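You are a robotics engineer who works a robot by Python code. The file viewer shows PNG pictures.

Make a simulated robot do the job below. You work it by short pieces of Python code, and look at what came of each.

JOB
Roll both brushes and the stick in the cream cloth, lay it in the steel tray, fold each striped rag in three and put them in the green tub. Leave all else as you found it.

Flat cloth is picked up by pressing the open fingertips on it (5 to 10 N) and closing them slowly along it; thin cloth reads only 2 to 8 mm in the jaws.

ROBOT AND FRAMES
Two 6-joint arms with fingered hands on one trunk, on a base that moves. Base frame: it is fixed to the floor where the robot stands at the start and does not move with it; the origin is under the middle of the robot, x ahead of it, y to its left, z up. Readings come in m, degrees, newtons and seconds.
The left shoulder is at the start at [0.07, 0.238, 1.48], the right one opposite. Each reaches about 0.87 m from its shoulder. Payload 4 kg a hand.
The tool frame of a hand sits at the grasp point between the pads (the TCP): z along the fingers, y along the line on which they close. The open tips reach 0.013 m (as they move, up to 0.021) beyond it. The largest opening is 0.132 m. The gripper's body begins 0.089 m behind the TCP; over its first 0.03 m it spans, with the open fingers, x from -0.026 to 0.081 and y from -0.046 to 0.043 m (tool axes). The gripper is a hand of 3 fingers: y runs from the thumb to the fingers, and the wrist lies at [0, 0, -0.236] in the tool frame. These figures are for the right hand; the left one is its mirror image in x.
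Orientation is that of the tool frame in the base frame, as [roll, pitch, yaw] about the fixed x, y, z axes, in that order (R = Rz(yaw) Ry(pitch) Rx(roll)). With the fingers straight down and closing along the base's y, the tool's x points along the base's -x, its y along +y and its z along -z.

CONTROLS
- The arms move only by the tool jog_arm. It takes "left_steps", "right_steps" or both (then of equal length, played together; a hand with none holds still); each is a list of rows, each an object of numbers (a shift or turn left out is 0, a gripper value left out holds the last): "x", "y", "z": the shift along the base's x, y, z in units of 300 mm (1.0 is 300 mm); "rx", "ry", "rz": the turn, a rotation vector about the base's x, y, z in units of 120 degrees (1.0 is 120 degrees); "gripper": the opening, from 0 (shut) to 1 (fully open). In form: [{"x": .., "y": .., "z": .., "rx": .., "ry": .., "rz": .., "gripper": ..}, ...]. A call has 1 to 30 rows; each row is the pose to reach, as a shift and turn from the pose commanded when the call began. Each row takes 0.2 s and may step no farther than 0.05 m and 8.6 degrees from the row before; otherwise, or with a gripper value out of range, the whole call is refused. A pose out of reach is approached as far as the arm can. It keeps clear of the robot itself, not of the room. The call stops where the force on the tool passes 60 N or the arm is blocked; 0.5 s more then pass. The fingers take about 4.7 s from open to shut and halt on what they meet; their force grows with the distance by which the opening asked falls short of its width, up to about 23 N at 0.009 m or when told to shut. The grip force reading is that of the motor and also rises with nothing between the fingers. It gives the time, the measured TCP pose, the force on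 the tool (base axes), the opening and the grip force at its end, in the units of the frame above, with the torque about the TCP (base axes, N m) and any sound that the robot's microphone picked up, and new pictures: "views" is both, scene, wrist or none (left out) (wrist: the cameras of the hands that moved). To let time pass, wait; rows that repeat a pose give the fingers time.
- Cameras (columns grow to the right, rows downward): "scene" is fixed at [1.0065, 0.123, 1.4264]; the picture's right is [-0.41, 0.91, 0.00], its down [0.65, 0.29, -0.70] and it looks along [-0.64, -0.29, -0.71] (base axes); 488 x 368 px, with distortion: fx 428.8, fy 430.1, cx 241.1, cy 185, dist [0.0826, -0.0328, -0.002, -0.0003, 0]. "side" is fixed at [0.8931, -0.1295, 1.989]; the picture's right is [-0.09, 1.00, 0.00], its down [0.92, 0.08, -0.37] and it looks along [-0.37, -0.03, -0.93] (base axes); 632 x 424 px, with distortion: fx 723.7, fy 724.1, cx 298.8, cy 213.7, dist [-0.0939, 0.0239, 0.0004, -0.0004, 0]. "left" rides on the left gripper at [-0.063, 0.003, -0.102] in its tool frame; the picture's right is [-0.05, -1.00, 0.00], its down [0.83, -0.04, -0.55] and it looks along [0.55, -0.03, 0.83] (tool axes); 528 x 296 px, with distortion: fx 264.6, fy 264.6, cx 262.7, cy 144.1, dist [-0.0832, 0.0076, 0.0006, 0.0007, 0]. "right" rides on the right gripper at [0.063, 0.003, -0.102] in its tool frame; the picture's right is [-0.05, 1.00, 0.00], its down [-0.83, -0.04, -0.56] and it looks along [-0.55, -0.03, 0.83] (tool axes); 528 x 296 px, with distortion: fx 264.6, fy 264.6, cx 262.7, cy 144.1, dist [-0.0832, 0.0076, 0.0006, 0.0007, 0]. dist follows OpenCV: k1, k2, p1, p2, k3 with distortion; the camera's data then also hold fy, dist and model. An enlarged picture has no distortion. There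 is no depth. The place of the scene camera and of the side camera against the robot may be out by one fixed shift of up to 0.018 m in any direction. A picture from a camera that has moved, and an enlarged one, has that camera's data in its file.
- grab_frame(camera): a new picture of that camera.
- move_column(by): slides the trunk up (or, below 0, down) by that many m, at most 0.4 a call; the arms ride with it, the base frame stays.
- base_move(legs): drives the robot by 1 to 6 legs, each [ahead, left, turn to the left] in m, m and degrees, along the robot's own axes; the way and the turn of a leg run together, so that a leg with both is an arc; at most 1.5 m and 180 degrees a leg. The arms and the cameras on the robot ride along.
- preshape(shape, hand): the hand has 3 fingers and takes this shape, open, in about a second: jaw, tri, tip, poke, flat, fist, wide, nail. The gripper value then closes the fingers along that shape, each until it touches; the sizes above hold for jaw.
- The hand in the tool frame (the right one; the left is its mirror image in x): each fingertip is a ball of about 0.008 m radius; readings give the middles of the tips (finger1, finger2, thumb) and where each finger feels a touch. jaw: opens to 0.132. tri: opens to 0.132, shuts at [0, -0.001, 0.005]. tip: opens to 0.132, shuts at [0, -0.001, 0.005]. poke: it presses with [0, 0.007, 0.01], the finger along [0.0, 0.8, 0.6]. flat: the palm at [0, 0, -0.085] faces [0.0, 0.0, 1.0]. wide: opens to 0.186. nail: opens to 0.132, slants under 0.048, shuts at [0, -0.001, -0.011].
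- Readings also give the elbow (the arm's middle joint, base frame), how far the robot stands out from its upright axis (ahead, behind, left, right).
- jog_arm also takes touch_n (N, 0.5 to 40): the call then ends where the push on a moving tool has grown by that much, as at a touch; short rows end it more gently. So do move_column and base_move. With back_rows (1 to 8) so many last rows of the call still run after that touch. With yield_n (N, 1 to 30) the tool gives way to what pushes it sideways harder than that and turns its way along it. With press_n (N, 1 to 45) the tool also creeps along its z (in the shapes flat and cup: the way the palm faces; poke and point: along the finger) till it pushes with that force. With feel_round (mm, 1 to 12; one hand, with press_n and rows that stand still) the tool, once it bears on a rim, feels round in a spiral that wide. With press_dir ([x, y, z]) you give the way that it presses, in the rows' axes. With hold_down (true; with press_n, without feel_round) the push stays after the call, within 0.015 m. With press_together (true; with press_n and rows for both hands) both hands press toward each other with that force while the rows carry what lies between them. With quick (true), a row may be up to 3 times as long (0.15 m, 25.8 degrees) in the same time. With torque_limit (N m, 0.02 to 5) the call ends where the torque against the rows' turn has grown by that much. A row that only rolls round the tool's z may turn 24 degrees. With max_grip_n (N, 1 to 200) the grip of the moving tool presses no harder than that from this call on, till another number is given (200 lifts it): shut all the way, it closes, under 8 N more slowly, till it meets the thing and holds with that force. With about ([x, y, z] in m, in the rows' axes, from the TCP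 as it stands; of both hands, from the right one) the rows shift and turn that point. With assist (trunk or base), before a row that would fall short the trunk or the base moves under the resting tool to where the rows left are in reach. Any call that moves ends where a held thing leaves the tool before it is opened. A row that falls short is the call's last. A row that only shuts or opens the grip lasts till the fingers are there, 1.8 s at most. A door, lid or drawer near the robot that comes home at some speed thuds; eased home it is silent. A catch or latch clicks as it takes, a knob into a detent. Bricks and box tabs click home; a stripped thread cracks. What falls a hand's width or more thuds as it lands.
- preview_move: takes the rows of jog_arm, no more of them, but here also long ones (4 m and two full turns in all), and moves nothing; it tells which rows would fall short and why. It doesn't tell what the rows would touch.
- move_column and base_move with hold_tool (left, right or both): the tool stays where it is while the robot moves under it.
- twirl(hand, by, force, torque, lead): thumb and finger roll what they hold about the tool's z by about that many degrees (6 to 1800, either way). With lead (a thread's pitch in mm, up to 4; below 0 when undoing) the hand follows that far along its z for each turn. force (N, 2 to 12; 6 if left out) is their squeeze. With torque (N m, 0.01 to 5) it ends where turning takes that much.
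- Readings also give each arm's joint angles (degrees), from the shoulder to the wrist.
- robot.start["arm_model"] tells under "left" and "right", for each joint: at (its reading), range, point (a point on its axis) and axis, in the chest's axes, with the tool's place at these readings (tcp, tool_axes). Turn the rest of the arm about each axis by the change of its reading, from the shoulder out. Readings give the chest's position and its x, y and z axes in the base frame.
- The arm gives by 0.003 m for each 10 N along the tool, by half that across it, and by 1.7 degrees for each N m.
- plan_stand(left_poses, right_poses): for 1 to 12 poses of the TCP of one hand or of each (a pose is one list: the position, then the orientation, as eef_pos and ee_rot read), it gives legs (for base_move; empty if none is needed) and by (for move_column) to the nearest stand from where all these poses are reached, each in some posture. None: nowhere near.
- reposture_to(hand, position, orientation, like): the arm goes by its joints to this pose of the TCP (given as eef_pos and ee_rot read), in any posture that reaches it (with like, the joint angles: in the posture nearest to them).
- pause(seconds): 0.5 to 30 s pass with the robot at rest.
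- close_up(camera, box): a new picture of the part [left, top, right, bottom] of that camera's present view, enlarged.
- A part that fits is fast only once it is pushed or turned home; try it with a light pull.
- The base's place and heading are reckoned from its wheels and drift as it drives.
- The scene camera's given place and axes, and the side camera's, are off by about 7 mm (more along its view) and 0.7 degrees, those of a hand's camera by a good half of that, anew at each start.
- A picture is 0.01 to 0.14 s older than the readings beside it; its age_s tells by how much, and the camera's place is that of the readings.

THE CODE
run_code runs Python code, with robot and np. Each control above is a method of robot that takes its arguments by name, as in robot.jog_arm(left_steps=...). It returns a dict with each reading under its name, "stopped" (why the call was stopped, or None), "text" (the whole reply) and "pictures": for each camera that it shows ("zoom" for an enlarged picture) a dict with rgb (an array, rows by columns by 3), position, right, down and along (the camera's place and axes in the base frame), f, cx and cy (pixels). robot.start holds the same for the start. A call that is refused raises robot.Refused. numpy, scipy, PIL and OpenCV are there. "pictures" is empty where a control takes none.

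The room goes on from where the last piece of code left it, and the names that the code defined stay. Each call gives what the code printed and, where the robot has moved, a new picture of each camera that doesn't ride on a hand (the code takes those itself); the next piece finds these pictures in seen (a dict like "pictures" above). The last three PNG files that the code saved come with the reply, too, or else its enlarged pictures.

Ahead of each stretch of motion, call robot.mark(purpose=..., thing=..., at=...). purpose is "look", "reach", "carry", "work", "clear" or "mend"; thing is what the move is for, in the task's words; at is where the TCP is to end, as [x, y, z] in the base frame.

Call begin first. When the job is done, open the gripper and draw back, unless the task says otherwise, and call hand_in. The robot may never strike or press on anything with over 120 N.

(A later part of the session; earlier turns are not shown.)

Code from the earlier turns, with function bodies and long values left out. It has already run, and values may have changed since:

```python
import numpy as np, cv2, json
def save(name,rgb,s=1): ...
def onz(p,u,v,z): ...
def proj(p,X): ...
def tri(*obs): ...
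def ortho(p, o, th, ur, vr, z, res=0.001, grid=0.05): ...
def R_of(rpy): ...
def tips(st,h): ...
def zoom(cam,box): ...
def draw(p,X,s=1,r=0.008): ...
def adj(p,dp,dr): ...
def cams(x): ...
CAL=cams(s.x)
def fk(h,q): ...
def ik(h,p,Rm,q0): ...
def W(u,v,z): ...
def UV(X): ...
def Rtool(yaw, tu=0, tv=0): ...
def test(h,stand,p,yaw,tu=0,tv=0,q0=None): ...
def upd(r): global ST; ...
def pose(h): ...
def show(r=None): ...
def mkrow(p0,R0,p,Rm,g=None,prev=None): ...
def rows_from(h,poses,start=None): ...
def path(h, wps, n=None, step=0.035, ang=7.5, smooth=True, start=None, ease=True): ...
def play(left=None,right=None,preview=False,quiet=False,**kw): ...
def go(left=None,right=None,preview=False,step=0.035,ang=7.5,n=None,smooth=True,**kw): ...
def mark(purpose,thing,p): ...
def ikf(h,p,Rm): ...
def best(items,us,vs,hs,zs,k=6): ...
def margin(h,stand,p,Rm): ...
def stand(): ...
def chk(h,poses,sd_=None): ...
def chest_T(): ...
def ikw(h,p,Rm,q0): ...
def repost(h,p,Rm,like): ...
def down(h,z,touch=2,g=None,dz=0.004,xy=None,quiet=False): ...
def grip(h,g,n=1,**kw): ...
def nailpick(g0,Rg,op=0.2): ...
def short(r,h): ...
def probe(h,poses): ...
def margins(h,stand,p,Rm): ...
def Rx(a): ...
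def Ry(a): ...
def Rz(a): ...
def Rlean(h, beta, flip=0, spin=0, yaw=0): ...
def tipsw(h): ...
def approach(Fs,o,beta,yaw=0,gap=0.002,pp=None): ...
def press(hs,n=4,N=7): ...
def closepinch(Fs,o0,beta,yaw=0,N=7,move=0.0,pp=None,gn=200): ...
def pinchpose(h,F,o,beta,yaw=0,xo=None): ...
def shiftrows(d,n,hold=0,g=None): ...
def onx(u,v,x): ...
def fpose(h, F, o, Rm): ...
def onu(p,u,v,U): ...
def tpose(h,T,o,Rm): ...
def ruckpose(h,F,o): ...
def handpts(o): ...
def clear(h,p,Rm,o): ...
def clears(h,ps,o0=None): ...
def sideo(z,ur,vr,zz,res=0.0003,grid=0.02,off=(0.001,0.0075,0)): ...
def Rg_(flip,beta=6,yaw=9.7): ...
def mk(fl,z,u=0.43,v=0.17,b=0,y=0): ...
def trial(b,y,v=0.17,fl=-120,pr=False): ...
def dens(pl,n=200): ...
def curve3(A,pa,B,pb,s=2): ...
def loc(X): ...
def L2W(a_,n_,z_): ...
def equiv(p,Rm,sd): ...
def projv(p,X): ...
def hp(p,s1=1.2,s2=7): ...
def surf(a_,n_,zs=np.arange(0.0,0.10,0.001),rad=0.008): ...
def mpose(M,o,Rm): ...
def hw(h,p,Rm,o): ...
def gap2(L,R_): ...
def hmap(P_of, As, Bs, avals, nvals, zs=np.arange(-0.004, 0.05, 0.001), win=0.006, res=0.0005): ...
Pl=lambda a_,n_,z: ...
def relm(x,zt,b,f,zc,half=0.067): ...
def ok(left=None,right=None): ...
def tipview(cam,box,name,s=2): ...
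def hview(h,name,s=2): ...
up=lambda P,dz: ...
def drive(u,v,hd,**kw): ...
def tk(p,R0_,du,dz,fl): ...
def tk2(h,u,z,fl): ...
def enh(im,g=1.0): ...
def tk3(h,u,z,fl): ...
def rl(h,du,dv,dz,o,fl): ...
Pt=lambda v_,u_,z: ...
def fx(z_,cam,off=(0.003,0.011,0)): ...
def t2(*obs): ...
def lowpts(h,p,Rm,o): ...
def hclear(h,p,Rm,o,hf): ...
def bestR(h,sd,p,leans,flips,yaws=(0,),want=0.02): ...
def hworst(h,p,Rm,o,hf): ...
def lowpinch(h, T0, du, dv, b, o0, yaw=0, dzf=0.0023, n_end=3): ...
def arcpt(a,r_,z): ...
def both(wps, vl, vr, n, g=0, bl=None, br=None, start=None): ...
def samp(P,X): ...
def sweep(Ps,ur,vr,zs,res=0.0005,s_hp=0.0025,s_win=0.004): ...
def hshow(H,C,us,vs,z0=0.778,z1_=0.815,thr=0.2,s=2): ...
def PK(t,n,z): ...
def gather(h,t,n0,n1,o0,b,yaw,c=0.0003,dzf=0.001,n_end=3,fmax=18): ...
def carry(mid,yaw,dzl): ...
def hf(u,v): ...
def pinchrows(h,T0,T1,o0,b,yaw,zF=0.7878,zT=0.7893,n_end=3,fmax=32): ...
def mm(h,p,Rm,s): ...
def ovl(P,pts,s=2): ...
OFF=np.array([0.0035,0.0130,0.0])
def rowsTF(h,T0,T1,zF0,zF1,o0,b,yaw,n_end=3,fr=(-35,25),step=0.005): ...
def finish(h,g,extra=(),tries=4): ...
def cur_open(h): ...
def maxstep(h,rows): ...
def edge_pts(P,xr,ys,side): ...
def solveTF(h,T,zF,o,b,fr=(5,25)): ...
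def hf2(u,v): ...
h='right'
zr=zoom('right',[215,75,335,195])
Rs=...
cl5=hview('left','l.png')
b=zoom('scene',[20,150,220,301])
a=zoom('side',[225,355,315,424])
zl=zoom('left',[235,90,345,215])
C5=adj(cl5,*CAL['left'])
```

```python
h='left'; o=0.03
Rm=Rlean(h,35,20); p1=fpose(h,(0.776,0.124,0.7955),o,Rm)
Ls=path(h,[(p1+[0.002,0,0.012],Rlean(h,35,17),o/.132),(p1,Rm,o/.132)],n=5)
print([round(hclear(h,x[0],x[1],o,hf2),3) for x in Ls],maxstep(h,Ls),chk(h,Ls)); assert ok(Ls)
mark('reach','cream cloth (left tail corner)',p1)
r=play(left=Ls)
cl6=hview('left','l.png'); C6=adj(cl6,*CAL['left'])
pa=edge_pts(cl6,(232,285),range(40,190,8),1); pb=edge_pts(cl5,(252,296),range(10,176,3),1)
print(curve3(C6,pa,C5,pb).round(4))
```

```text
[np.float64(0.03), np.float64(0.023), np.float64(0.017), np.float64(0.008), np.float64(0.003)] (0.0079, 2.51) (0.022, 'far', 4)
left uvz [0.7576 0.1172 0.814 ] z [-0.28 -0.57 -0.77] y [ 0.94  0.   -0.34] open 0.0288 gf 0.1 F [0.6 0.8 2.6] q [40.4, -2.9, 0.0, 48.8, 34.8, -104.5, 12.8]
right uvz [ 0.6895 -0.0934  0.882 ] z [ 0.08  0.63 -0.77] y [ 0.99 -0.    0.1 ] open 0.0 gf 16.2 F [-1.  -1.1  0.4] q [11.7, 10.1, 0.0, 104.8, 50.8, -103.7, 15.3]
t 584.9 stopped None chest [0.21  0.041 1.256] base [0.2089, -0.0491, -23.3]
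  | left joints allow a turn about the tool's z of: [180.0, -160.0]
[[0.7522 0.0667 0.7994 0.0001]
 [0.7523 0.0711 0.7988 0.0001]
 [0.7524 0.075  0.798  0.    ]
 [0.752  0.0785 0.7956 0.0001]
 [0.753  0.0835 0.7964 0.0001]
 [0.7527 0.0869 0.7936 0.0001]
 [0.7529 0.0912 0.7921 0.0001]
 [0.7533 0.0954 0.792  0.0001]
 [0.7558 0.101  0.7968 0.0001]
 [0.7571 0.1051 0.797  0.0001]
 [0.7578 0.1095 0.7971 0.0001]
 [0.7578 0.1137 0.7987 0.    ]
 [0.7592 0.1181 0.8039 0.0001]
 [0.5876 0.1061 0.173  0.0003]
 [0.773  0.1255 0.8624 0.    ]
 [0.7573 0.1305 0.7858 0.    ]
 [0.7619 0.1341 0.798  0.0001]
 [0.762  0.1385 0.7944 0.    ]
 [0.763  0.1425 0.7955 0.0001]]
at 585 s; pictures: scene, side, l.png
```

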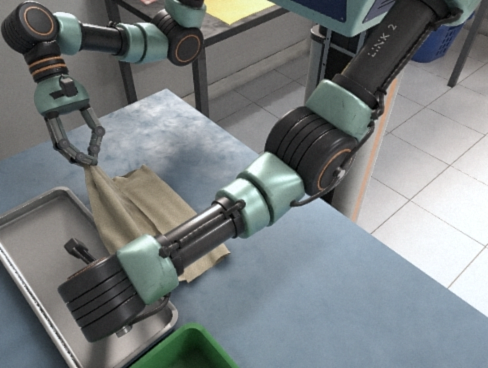

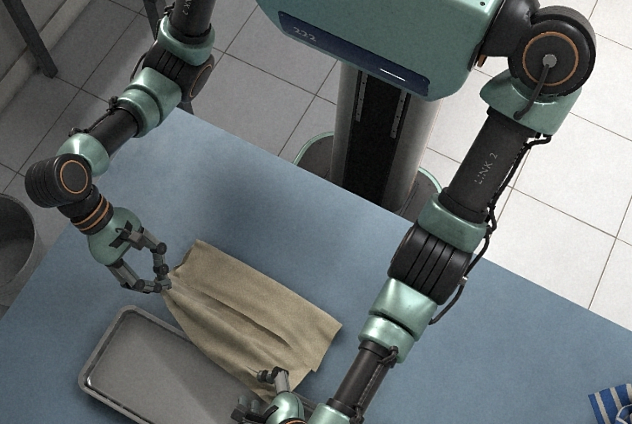

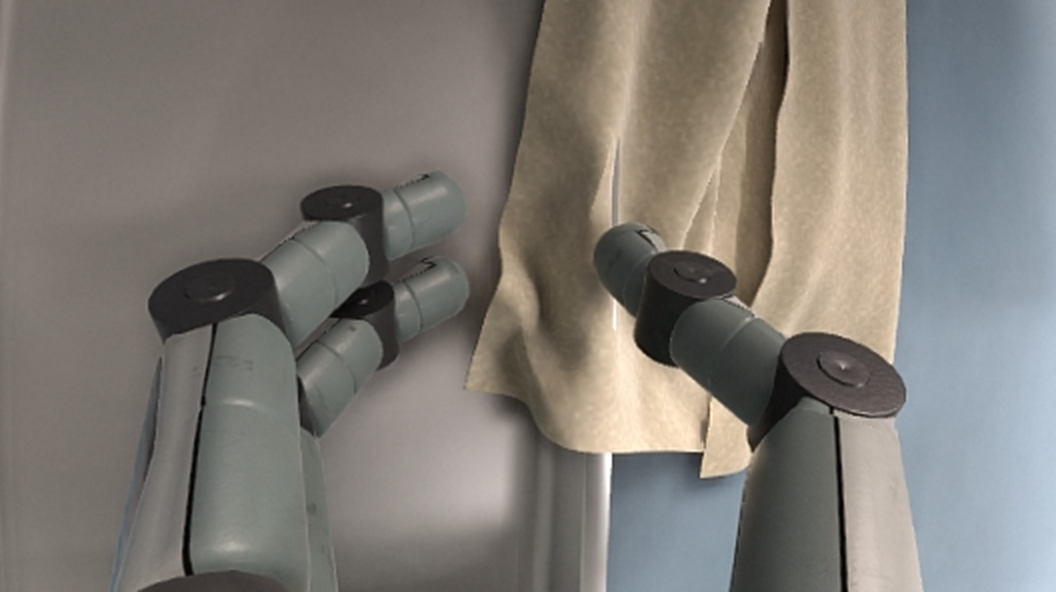

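```python
pa=edge_pts(cl6,(250,290),range(2,50,6),1); pb=edge_pts(cl5,(262,305),range(2,100,3),1)
print(curve3(C6,pa,C5,pb).round(4))
a=zoom('side',[150,280,290,410]); save('a.png',a['rgb'],2); A=fx(a,'side',OFF)
cr7=hview('right','r.png')
for v_ in (0.0,0.02,0.04,0.06,0.09,0.135):
    for b_ in (35,45,55):
        Rm=Rlean('left',b_,19); p=fpose('left',(0.749,v_,0.7935),0.03,Rm); p2=fpose('left',(0.768,v_,0.7935),0.03,Rm)
        print(v_,b_,mm('left',p,Rm,stand()),mm('left',p2,Rm,stand()),round(hclear('left',p,Rm,0.03,hf2),4),np.round(gap2((p,Rm,0.03/.132),(*pose('right'),0)),3),end=' | ')
    print()
```

```text
[[0.7497 0.0458 0.801  0.    ]
 [0.7498 0.0485 0.7999 0.    ]
 [0.7498 0.0511 0.7983 0.0001]
 [0.7507 0.0552 0.7991 0.    ]
 [0.751  0.0584 0.7986 0.0001]
 [0.7519 0.0624 0.7996 0.    ]
 [0.7515 0.0648 0.7975 0.    ]
 [0.7517 0.0682 0.7976 0.    ]]
0.0 35  -14a    4a 0.001 0.077 | 0.0 45    4a   18f 0.001 0.08 | 0.0 55   22a   17f 0.001 0.081 | 
0.02 35   -3a   14a 0.001 0.095 | 0.02 45   18a   21f 0.001 0.096 | 0.02 55   35f   19f 0.001 0.097 | 
0.04 35   10a   22f 0.001 0.112 | 0.04 45   31a   24f 0.001 0.113 | 0.04 55   37f   21f 0.001 0.114 | 
0.06 35   23a   26f 0.001 0.129 | 0.06 45   43f   26f 0.001 0.13 | 0.06 55   39f   23f 0.001 0.131 | 
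0.09 35   38w   30f 0.001 0.156 | 0.09 45   45f   29f 0.001 0.157 | 0.09 55   40f   23f 0.001 0.158 | 
0.135 35   30w   33f 0.001 0.198 | 0.135 45   44w   29f 0.001 0.199 | 0.135 55   38f   22f -0.0068 0.201 |
at 585 s; pictures: a.png, r.png
```

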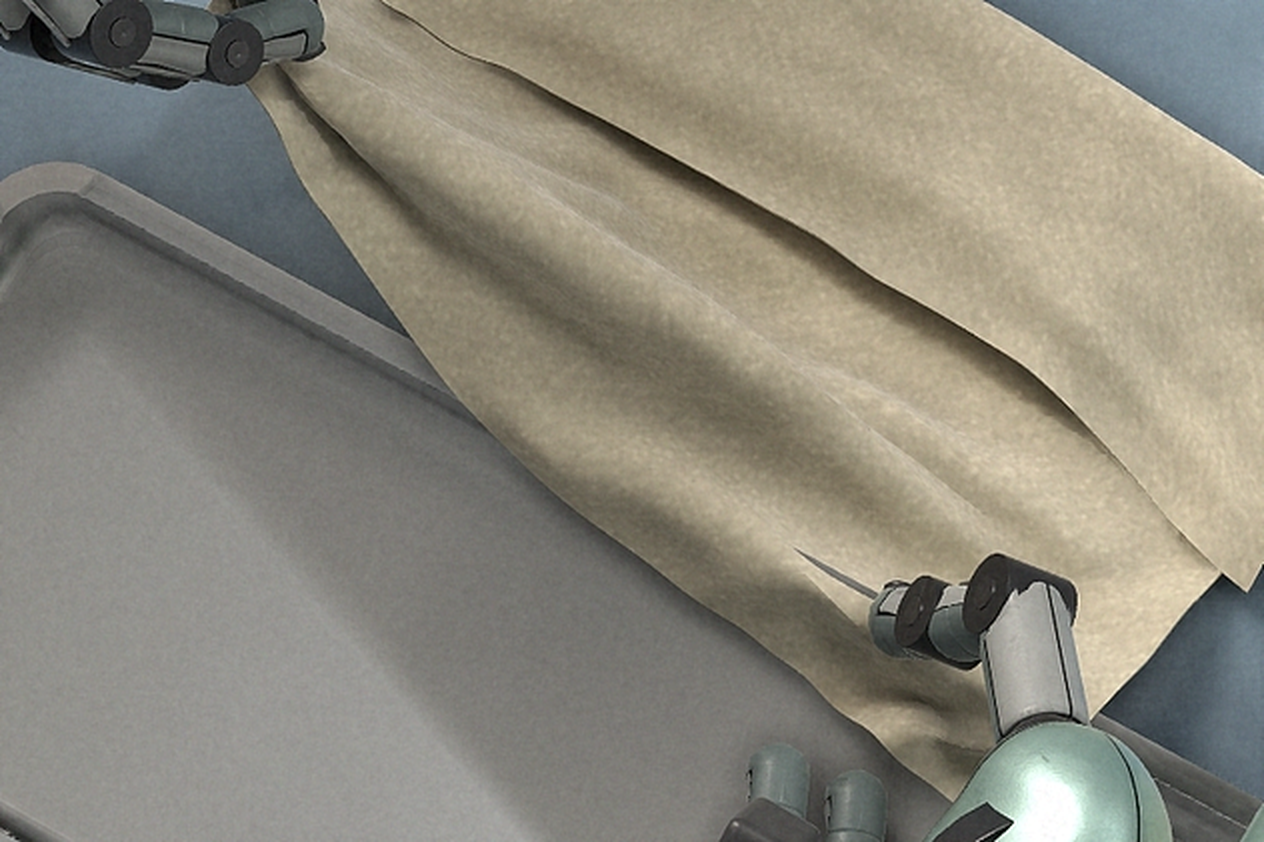

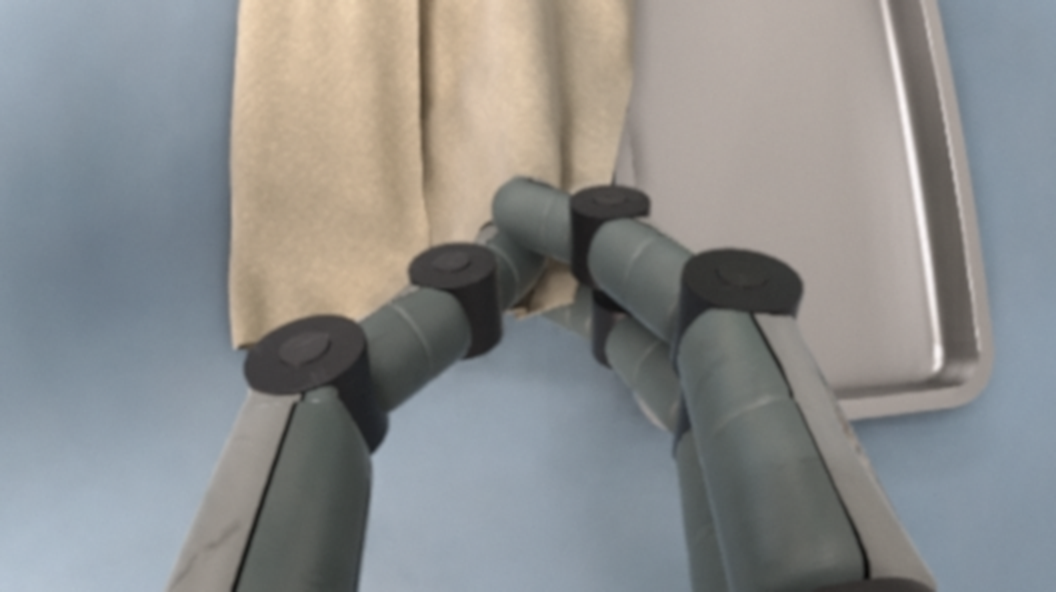

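```python
pb=[(1093,714),(1130,672),(1165,635),(1195,603),(1218,575)]
print(curve3(A,pb,C6,[(560,449),(585,452),(610,452),(640,453),(670,451),(703,449)]).round(4))
print(curve3(C6,[(520,400),(535,425),(560,449),(585,452),(610,452),(640,453),(670,451),(703,449)],C5,[(516,353),(545,358),(565,366),(580,390),(600,402),(640,407),(700,415),(735,420)]).round(4))
print(t2((C6,464,388),(C5,516,353)))
zl=zoom('left',[215,100,375,250]); save('zl.png',enh(zl['rgb']),2)
b=zoom('scene',[100,235,240,340]); save('b.png',b['rgb'],2)
```

```text
[[0.7287 0.1648 0.8002 0.    ]
 [0.7143 0.1676 0.7941 0.    ]
 [0.7011 0.1705 0.7872 0.    ]
 [0.6892 0.173  0.78   0.    ]
 [0.6794 0.1745 0.7756 0.    ]]
[[0.4721 0.2852 0.1089 0.0002]
 [0.7615 0.1477 0.837  0.    ]
 [0.7676 0.1454 0.86   0.    ]
 [0.7333 0.1631 0.8055 0.    ]
 [0.7229 0.1649 0.8011 0.    ]
 [0.7118 0.1666 0.7993 0.    ]
 [0.6917 0.1708 0.787  0.    ]
 [0.6776 0.1721 0.7858 0.0007]]
(array([0.7606, 0.1497, 0.7844]), array([0.0004, 0.0004]))
at 585 s; pictures: zl.png, b.png
```

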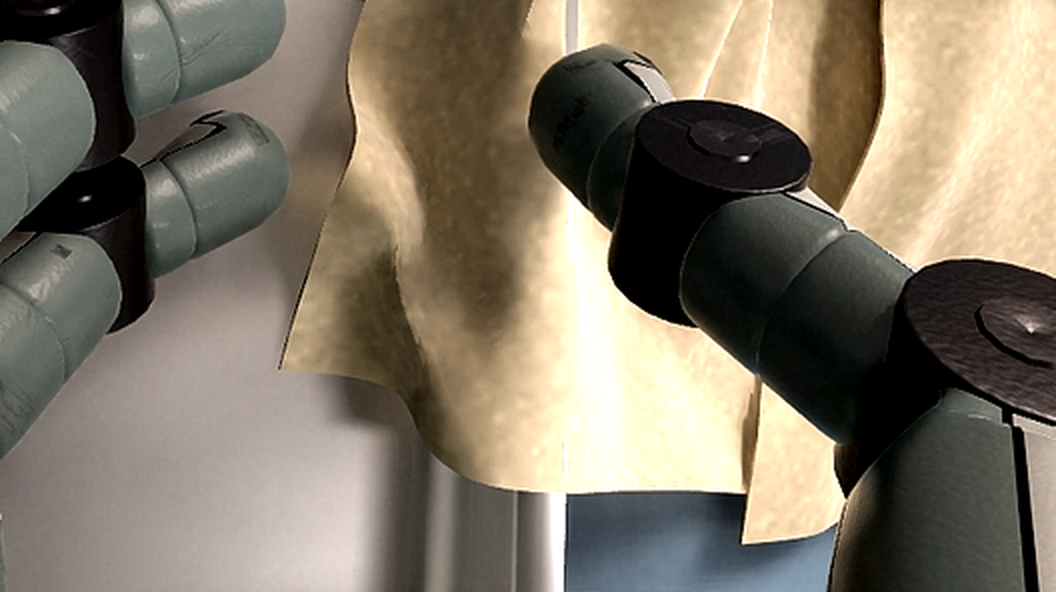

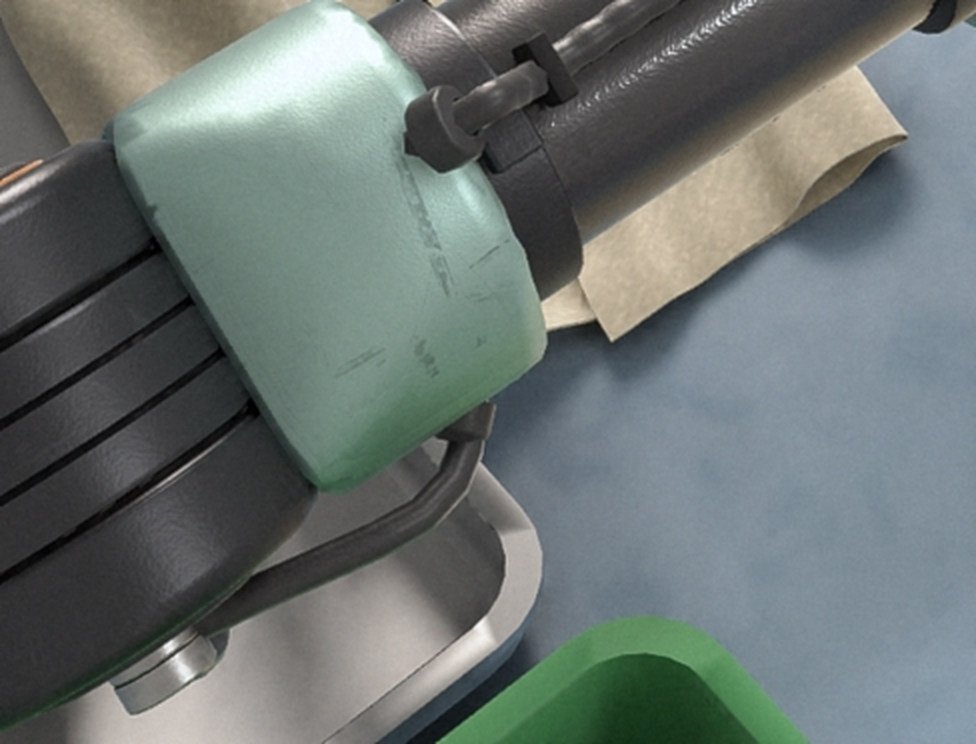

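```python
h='left'; o=0.029
Ls=[]
for F,b_ in [((0.773,0.121,0.7938),40),((0.768,0.120,0.7927),45),((0.762,0.122,0.7925),46),((0.758,0.128,0.7925),46),((0.755,0.134,0.7925),46),((0.7525,0.140,0.7927),46)]:
    Rm=Rlean(h,b_,19); Ls.append((fpose(h,F,o,Rm),Rm,o/.132))
print([round(hclear(h,x[0],x[1],o,hf2),4) for x in Ls],[hworst(h,x[0],x[1],o,hf2) for x in Ls[-1:]],maxstep(h,Ls),chk(h,Ls)); assert ok(Ls)
r=play(left=Ls)
zl=zoom('left',[195,85,335,215]); save('zl.png',enh(zl['rgb']),2)
a=zoom('side',[225,355,315,424]); save('a.png',a['rgb'],1.5)
```

```text
[np.float64(0.001), np.float64(0.0002), np.float64(0.0), np.float64(0.0), np.float64(0.0), np.float64(0.0002)] [(2.9, 30, [0.752, 0.14, 0.793])] (0.0072, 5.06) (0.026, 'far', 0)
left uvz [0.7354 0.1351 0.8116] z [-0.23 -0.72 -0.66] y [ 0.95 -0.   -0.33] open 0.0276 gf 0.0 F [1.2 0.8 3.4] q [32.1, 2.6, 0.0, 57.3, 49.5, -103.9, 12.2]
right uvz [ 0.6896 -0.0933  0.882 ] z [ 0.08  0.63 -0.77] y [ 0.99 -0.    0.1 ] open 0.0 gf 16.1 F [-1.1 -1.4  0.5] q [11.7, 10.1, 0.0, 104.7, 50.8, -103.7, 15.3]
t 586.3 stopped None chest [0.21  0.042 1.256] base [0.2089, -0.0491, -23.3]
  | left_touch: [-, [0.016, 0.0224, 0.0136], -]
  | left joints allow a turn about the tool's z of: [180.0, -160.0]
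at 586 s; pictures: scene, side, zl.png, a.png
```

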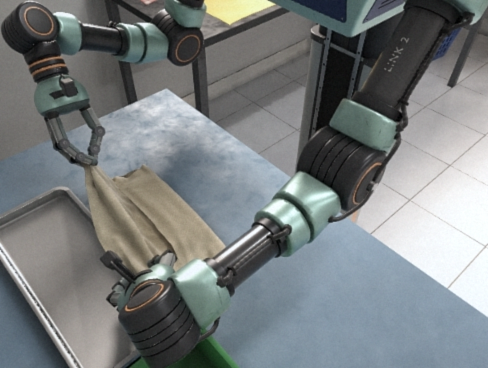

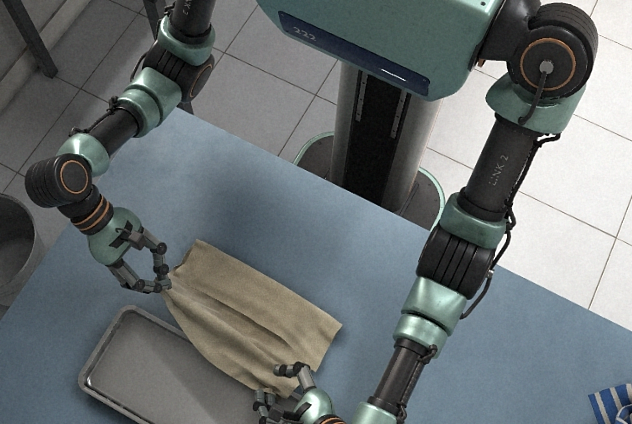

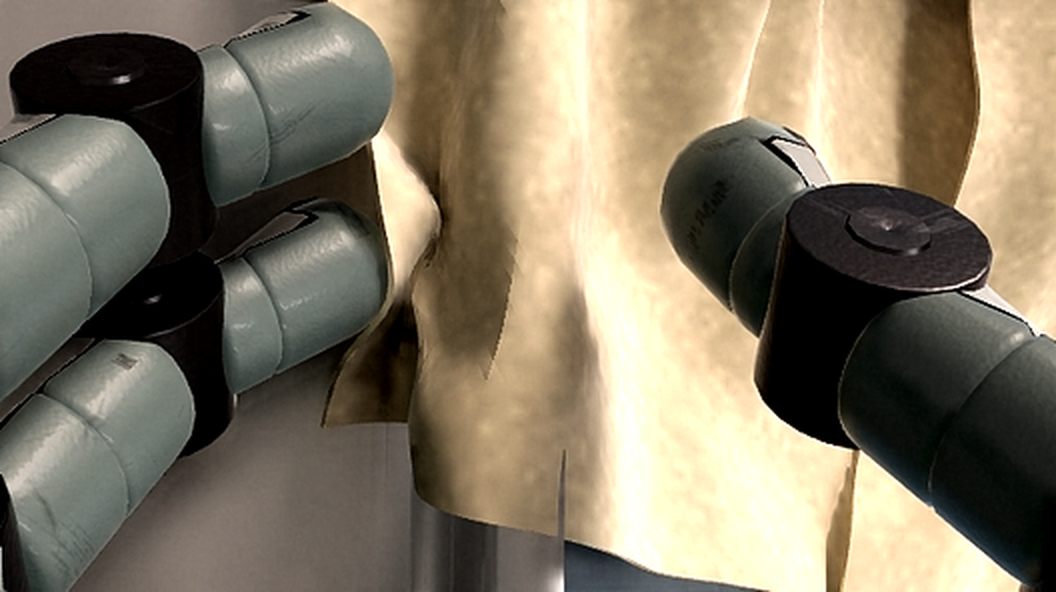

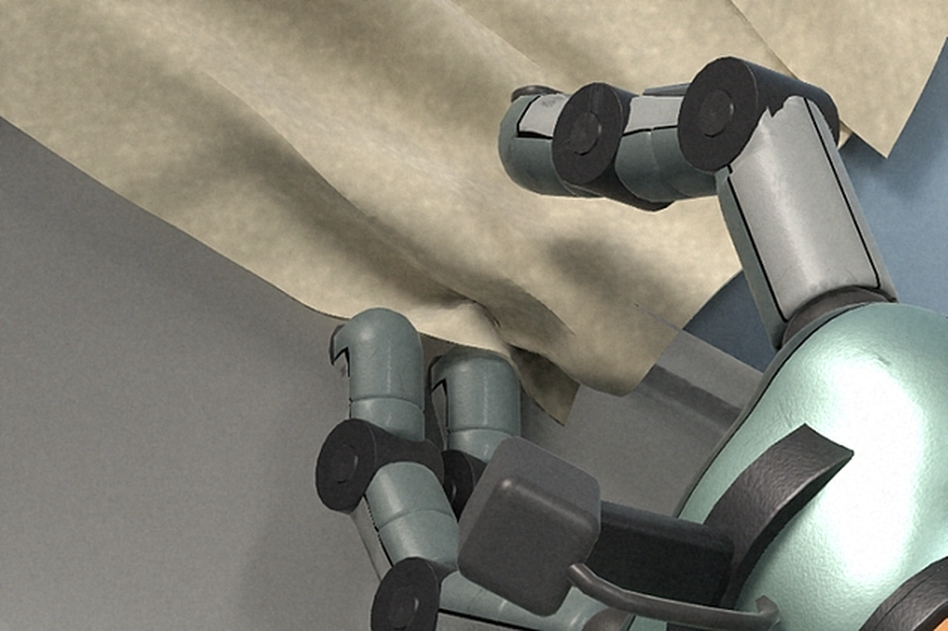

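```python
ZL=adj(zl,*CAL['left']); A=fx(a,'side',OFF)
print(t2((ZL,323,426),(A,566,426)))
print(t2((ZL,413,490),(A,600,393)),t2((ZL,565,541),(A,685,330)),t2((ZL,440,215),(A,478,303)))
print(curve3(ZL,[(413,490),(450,512),(500,527),(565,541),(620,560),(680,578)],A,[(580,385),(605,396),(630,392),(655,362),(685,330),(710,295),(740,270)]).round(4))
us,vs,H,C=sweep([ZL,A],(0.70,0.76),(0.10,0.175),np.arange(0.775,0.835,0.001),res=0.00025,s_hp=0.0015,s_win=0.003)
for i in range(0,len(us),16): print('%.3f'%us[i],' '.join('%4d'%((H[i,j]-0.78)*1000) if C[i,j]>0.35 else '   .' for j in range(0,len(vs),20)))
print(vs[::20].round(3))
```

```text
(array([0.7577, 0.1464, 0.8575]), array([0.0144, 0.0144]))
(array([0.7567, 0.1505, 0.8802]), array([0.0149, 0.0149])) (array([0.7408, 0.1529, 0.8553]), array([0.014, 0.014])) (array([0.7273, 0.1084, 0.7447]), array([0.0099, 0.0099]))
[[0.7525 0.1509 0.864  0.0138]
 [0.7541 0.1521 0.8755 0.0139]
 [0.7541 0.1528 0.8805 0.0137]
 [0.7543 0.1532 0.8856 0.0135]
 [0.7548 0.1536 0.8907 0.0135]
 [0.7549 0.154  0.8942 0.0134]]
0.760    .    .    .   30   48   54    .    .    1   16    .   27    .    .    .
0.756    .    .    .    .   47   47    .   -5   -2   16    .    .    .    .    .
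0.752    .    .    .    .   45   45    .   44   44    .    .    .    .    .    .
0.748    .    .    .   46   45   42   42   43   41    .   44    .    .    .    .
0.744    .    .    .   46   44   42   41   42   37   34   41    .    .    .    .
0.740    .    .    .   44   43   43   43   42   40   37   42   42    .    .    .
0.736    .    .    .    .   41   42   42   41   41   39    .    .    .    .    .
0.732    .    .    .    .   39   39   38   37   40   38    .    .    .    .    .
0.728    .    .    .    .   35   34   33   34    .    .    .    .    .    .    .
0.724    .    .    .   31   29   28   29   30   42    .    .    .   26    .    .
0.720    .    .    .   29   27   26   28   43   42   43    .    .    .    .    .
0.716    .    .    .    .    .   51    .    .   -2    .    .    .    .    .    .
0.712    .    .    .    .    .    .    .   52   53   54    .    .   18   19    .
0.708    .    .    .    .    .    .    .    .   54   54    .    .    .   19    .
0.704    .    .    .    .    .    .    .    .    .    .   54   54   41    .    .
0.700    .    .   18    1    .    .   51    .    .    .   53   54   40   21   10
[0.175 0.17  0.165 0.16  0.155 0.15  0.145 0.14  0.135 0.13  0.125 0.12  0.115 0.11  0.105]
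at 586 s; pictures: none, as the robot has not moved
```

```python
k=2/1.5; sc=lambda P:[(x*k,y*k) for x,y in P]
print(t2((ZL,323,426),(A,566*k,426*k)))
print(t2((ZL,565,541),(A,685*k,330*k)),t2((ZL,440,215),(A,478*k,303*k)))
print(curve3(ZL,[(413,490),(450,512),(500,527),(565,541),(620,560),(680,578)],A,sc([(580,385),(605,396),(630,392),(655,362),(685,330),(710,295),(740,270)])).round(4))
print(curve3(ZL,[(375,160),(382,210),(388,260),(385,310),(345,360)],A,sc([(380,322),(420,335),(460,343),(505,352),(520,385),(566,426)])).round(4))
print(tipsw('left').round(4))
b=zoom('scene',[95,245,195,320]); save('b.png',b['rgb'],2)
```

```text
(array([0.7551, 0.1586, 0.8276]), array([0.0008, 0.0008]))
(array([0.7291, 0.1674, 0.8155]), array([0.0014, 0.0014])) (array([0.742 , 0.1346, 0.812 ]), array([0.0006, 0.0006]))
[[0.7475 0.1625 0.8277 0.    ]
 [0.7487 0.1644 0.8412 0.    ]
 [0.7503 0.1653 0.8557 0.    ]
 [0.7519 0.1659 0.8687 0.    ]
 [0.7527 0.1667 0.8761 0.    ]
 [0.7534 0.167  0.8824 0.    ]]
[[0.7517 0.1347 0.8254 0.    ]
 [0.7503 0.1385 0.8232 0.    ]
 [0.7487 0.1421 0.8203 0.    ]
 [0.7544 0.1508 0.8421 0.    ]
 [0.7534 0.1522 0.8263 0.    ]]
[[0.7578 0.1232 0.8092]
 [0.7528 0.1398 0.7939]
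 [0.7124 0.1318 0.8163]]
at 586 s; pictures: b.png
```

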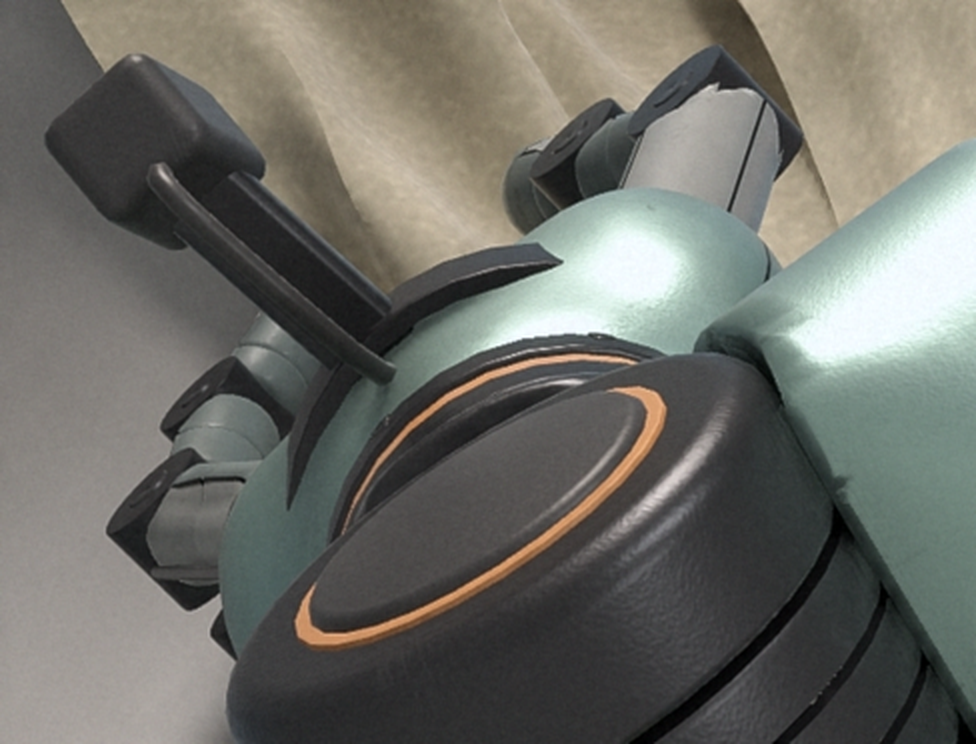

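```python
h='left'; o=0.029
Ls=[]
for F,f in [((0.7495,0.141,0.795),18),((0.7478,0.142,0.800),15),((0.746,0.143,0.805),11),((0.7445,0.144,0.810),6),((0.7425,0.145,0.814),1),((0.738,0.146,0.8162),-4),((0.734,0.147,0.8165),-8)]:
    Rm=Rlean(h,44,f); p=fpose(h,F,o,Rm); Ls.append((p,Rm,o/.132)); print((p-tpose(h,np.zeros(3),o,Rm)).round(4),round(hclear(h,p,Rm,o,hf2),4))
print(maxstep(h,Ls),chk(h,Ls)); assert ok(Ls)
r=play(left=Ls)
zl=zoom('left',[195,85,335,215]); save('zl.png',enh(zl['rgb']),2)
a=zoom('side',[225,345,325,424]); save('a.png',a['rgb'],2)
b=zoom('scene',[95,245,195,320]); save('b.png',b['rgb'],2)
```

```text
[0.7085 0.1331 0.8178] 0.0025
[0.7057 0.1341 0.8207] 0.006
[0.7026 0.1351 0.8227] 0.0053
[0.6997 0.1361 0.8238] 0.0056
[0.6967 0.1371 0.8239] 0.0033
[0.6915 0.1381 0.822 ] 0.0044
[0.6872 0.1391 0.8191] 0.002
(0.0056, 5.0) (0.042, 'wrist', 0)
left uvz [0.7101 0.1418 0.8253] z [ 0.1  -0.69 -0.71] y [0.99 0.   0.14] open 0.0276 gf 0.1 F [1.4 0.6 3. ] q [11.7, 4.2, 0.0, 91.9, 48.4, -93.8, 3.9]
right uvz [ 0.6893 -0.0935  0.8821] z [ 0.08  0.63 -0.77] y [ 0.99 -0.    0.1 ] open 0.0 gf 16.0 F [-1.  -1.3  0.9] q [11.8, 10.1, 0.0, 104.6, 50.8, -103.7, 15.3]
t 588.2 stopped None chest [0.209 0.041 1.256] base [0.2089, -0.0491, -23.3]
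  | left joints allow a turn about the tool's z of: [170.0, -160.0]
at 588 s; pictures: scene, side, zl.png, a.png, b.png
```

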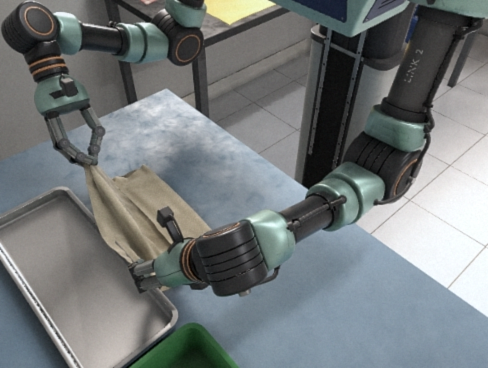

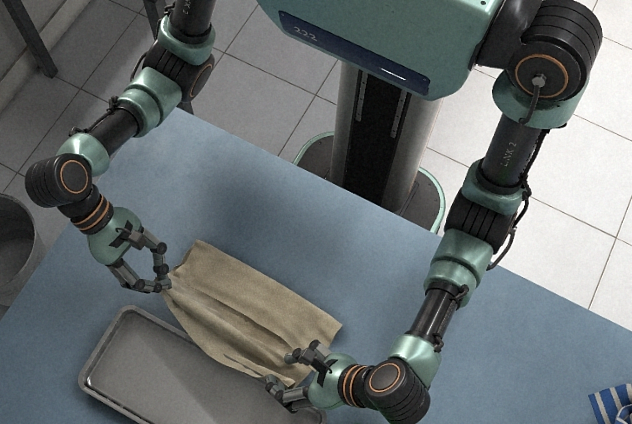

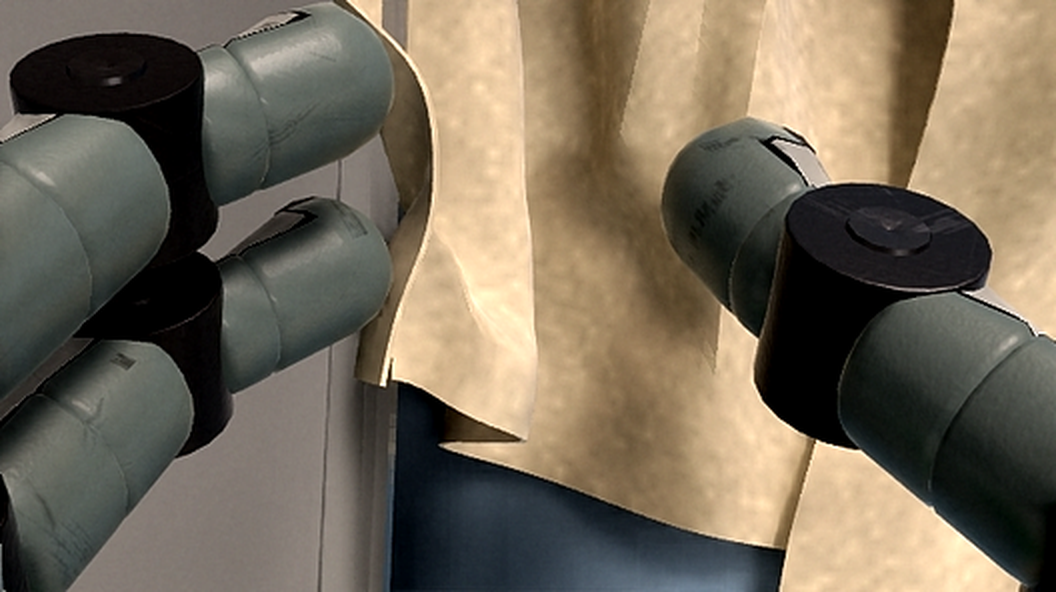

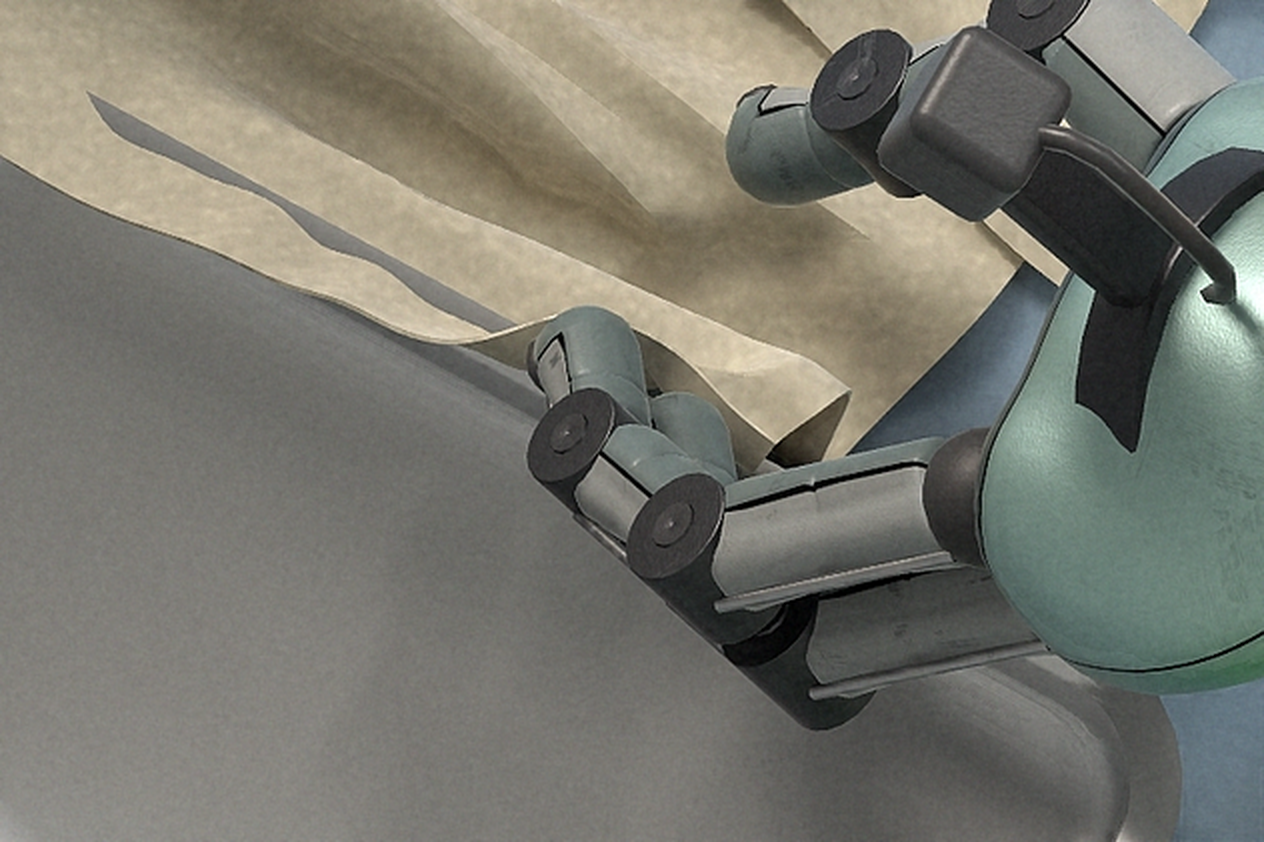

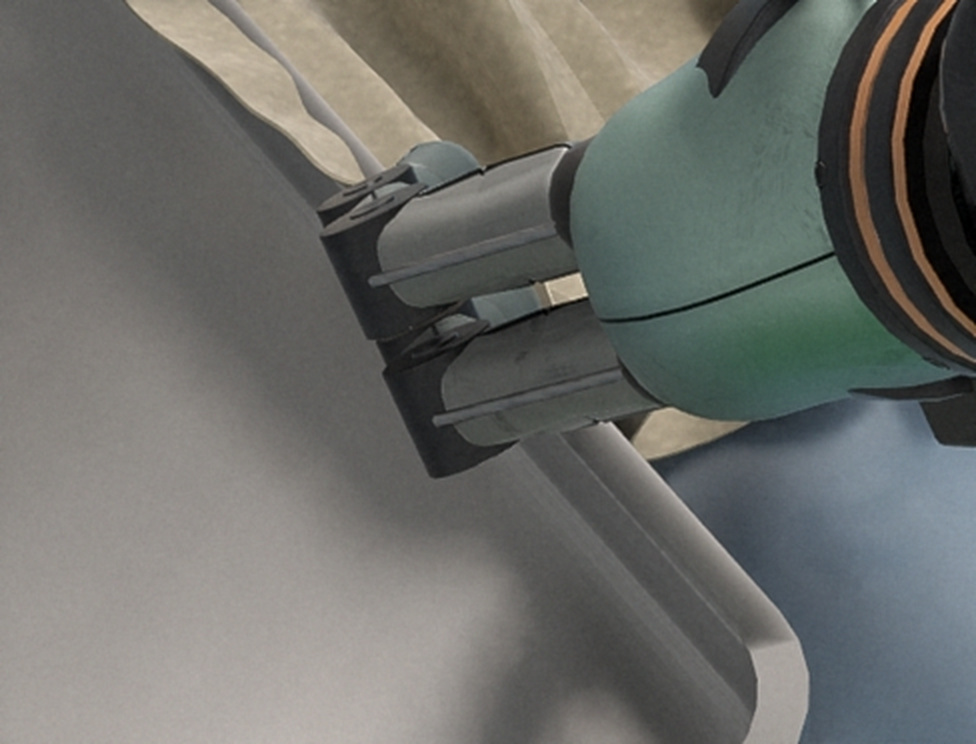

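```python
h='left'; Ls=[]
for F,f,o in [((0.734,0.1465,0.8165),-15,0.0245),((0.734,0.146,0.8165),-22,0.0205),((0.7335,0.146,0.8165),-27,0.0155),((0.733,0.146,0.8165),-29,0.010),((0.7325,0.146,0.8165),-29,0.005),((0.732,0.146,0.8165),-29,0.0),((0.732,0.146,0.8165),-29,0.0),((0.732,0.146,0.8168),-29,0.0),((0.731,0.146,0.818),-28,0.0)]:
    Rm=Rlean(h,42,f); p=fpose(h,F,max(o,0.002),Rm); Ls.append((p,Rm,o/.132)); print((p-tpose(h,np.zeros(3),max(o,0.002),Rm)).round(4),round(hclear(h,p,Rm,o,hf2),4))
print(maxstep(h,Ls),chk(h,Ls)); assert ok(Ls)
r=finish(h,Ls)
zl=zoom('left',[205,85,345,215]); save('zl.png',enh(zl['rgb']),2)
a=zoom('side',[215,335,325,424]); save('a.png',a['rgb'],2)
b=zoom('scene',[95,245,195,320]); save('b.png',b['rgb'],2)
```

```text
[0.6916 0.1383 0.8142] 0.002
[0.6959 0.1378 0.8106] 0.002
[0.7006 0.1378 0.8096] 0.002
[0.7051 0.1378 0.8111] 0.002
[0.709  0.1378 0.8135] 0.002
[0.7111 0.1378 0.815 ] 0.0015
[0.7111 0.1378 0.815 ] 0.0015
[0.7111 0.1378 0.8153] 0.0018
[0.7101 0.1378 0.8168] 0.003
(0.0031, 7.26) (0.084, 'abd', 0)
left uvz [0.7177 0.1403 0.8239] z [ 0.35 -0.67 -0.65] y [ 0.88 -0.01  0.48] open 0.0 gf 13.1 F [1.3 0.7 2.7] q [2.3, 3.6, 0.0, 100.6, 46.6, -78.4, -10.4]
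right uvz [ 0.6895 -0.0934  0.8819] z [ 0.08  0.63 -0.77] y [ 0.99 -0.    0.1 ] open 0.0 gf 16.3 F [-1.  -1.4  1. ] q [11.8, 10.1, 0.0, 104.6, 50.8, -103.7, 15.3]
t 590.5 stopped None chest [0.209 0.041 1.256] base [0.2089, -0.0491, -23.3]
  | left joints allow a turn about the tool's z of: [160.0, -180.0]
at 591 s; pictures: scene, side, zl.png, a.png, b.png
```

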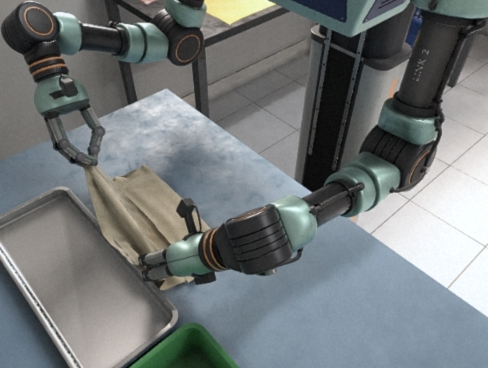

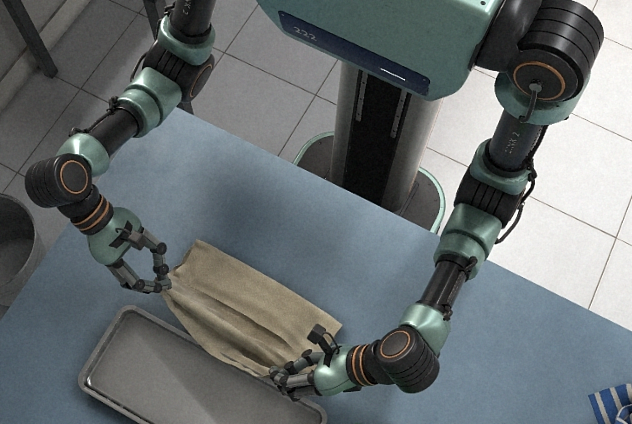

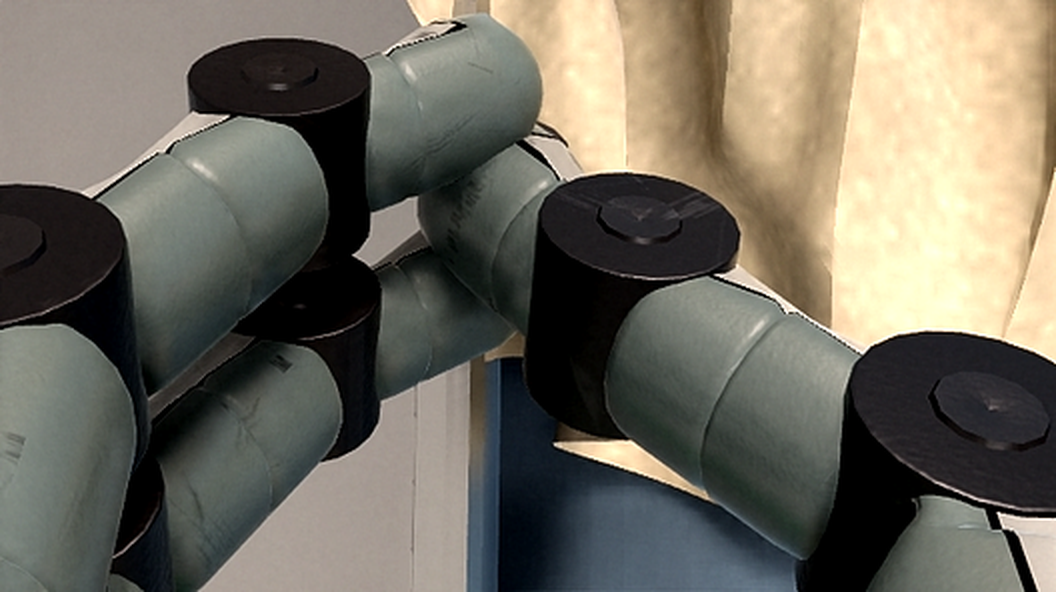

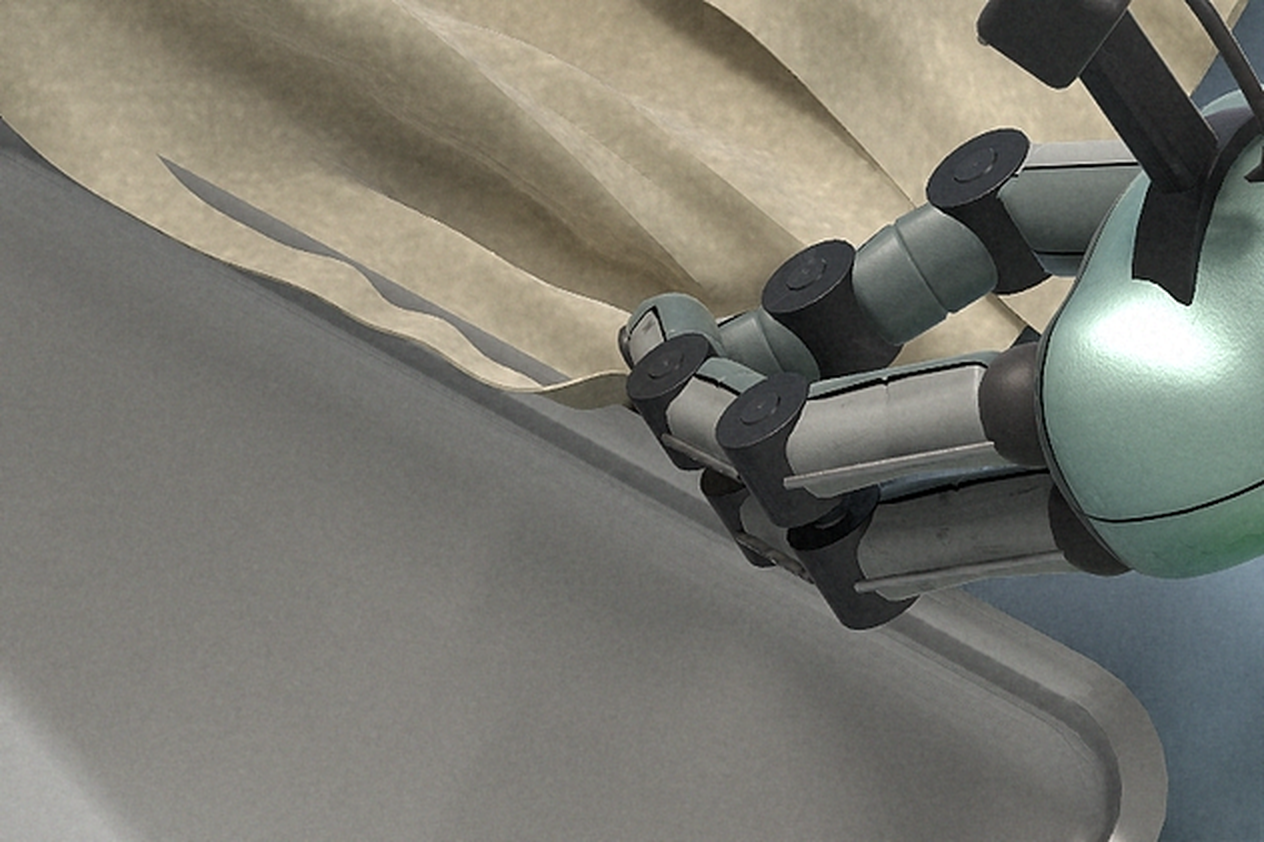

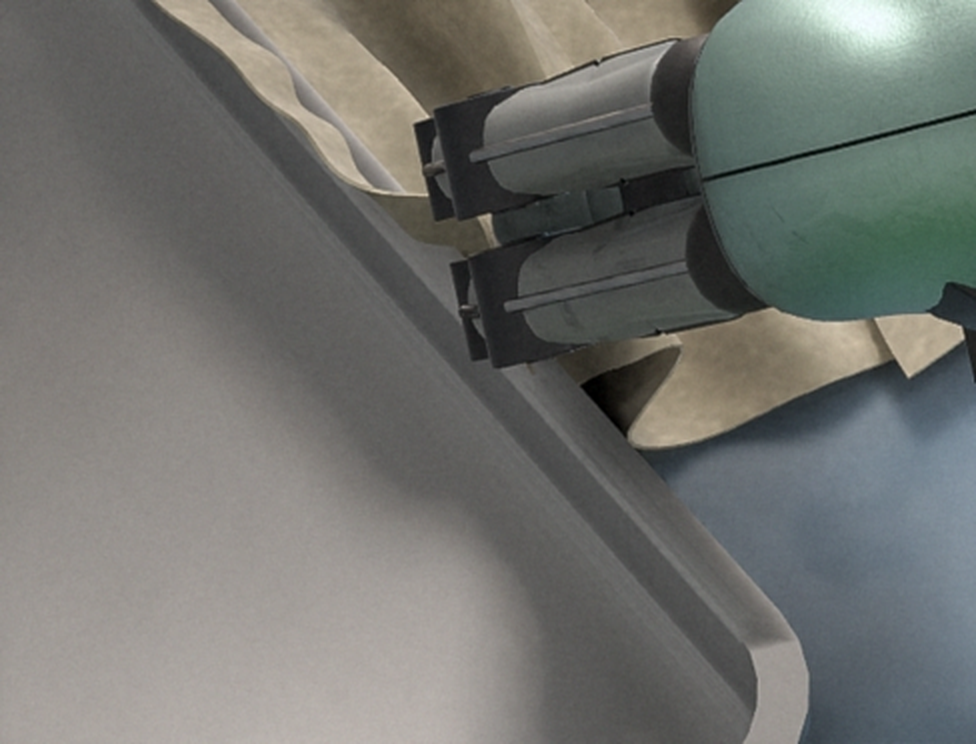

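```python
h='left'; p,Rm=pose(h)
Ls=path(h,[(p+[0.002,-0.001,0.015],Rlean(h,42,-25),0),(p+[0.002,-0.001,0.032],Rlean(h,41,-20),0)],n=6)
mark('work','cream cloth (lift the tail)',Ls[-1][0]); assert ok(Ls)
r=play(left=Ls)
zl=zoom('left',[205,85,345,215]); save('zl.png',enh(zl['rgb']),2)
a=zoom('side',[100,220,400,421]); save('a.png',a['rgb'],1.5)
b=zoom('scene',[60,170,240,320]); save('b.png',b['rgb'],2)
```

```text
left uvz [0.7196 0.1395 0.8557] z [ 0.26 -0.65 -0.71] y [0.94 0.   0.34] open 0.0 gf 2.7 F [1.3 0.6 2.8] q [7.9, 2.6, 0.0, 102.4, 43.4, -89.9, 0.6]
right uvz [ 0.6894 -0.0934  0.882 ] z [ 0.08  0.63 -0.77] y [ 0.99 -0.    0.1 ] open 0.0 gf 16.2 F [-1.1 -1.2  0.7] q [11.8, 10.1, 0.0, 104.6, 50.8, -103.7, 15.3]
t 593.3 stopped None chest [0.21  0.041 1.256] base [0.2089, -0.0491, -23.3]
  | left joints allow a turn about the tool's z of: [170.0, -170.0]
at 593 s; pictures: scene, side, zl.png, a.png, b.png
```

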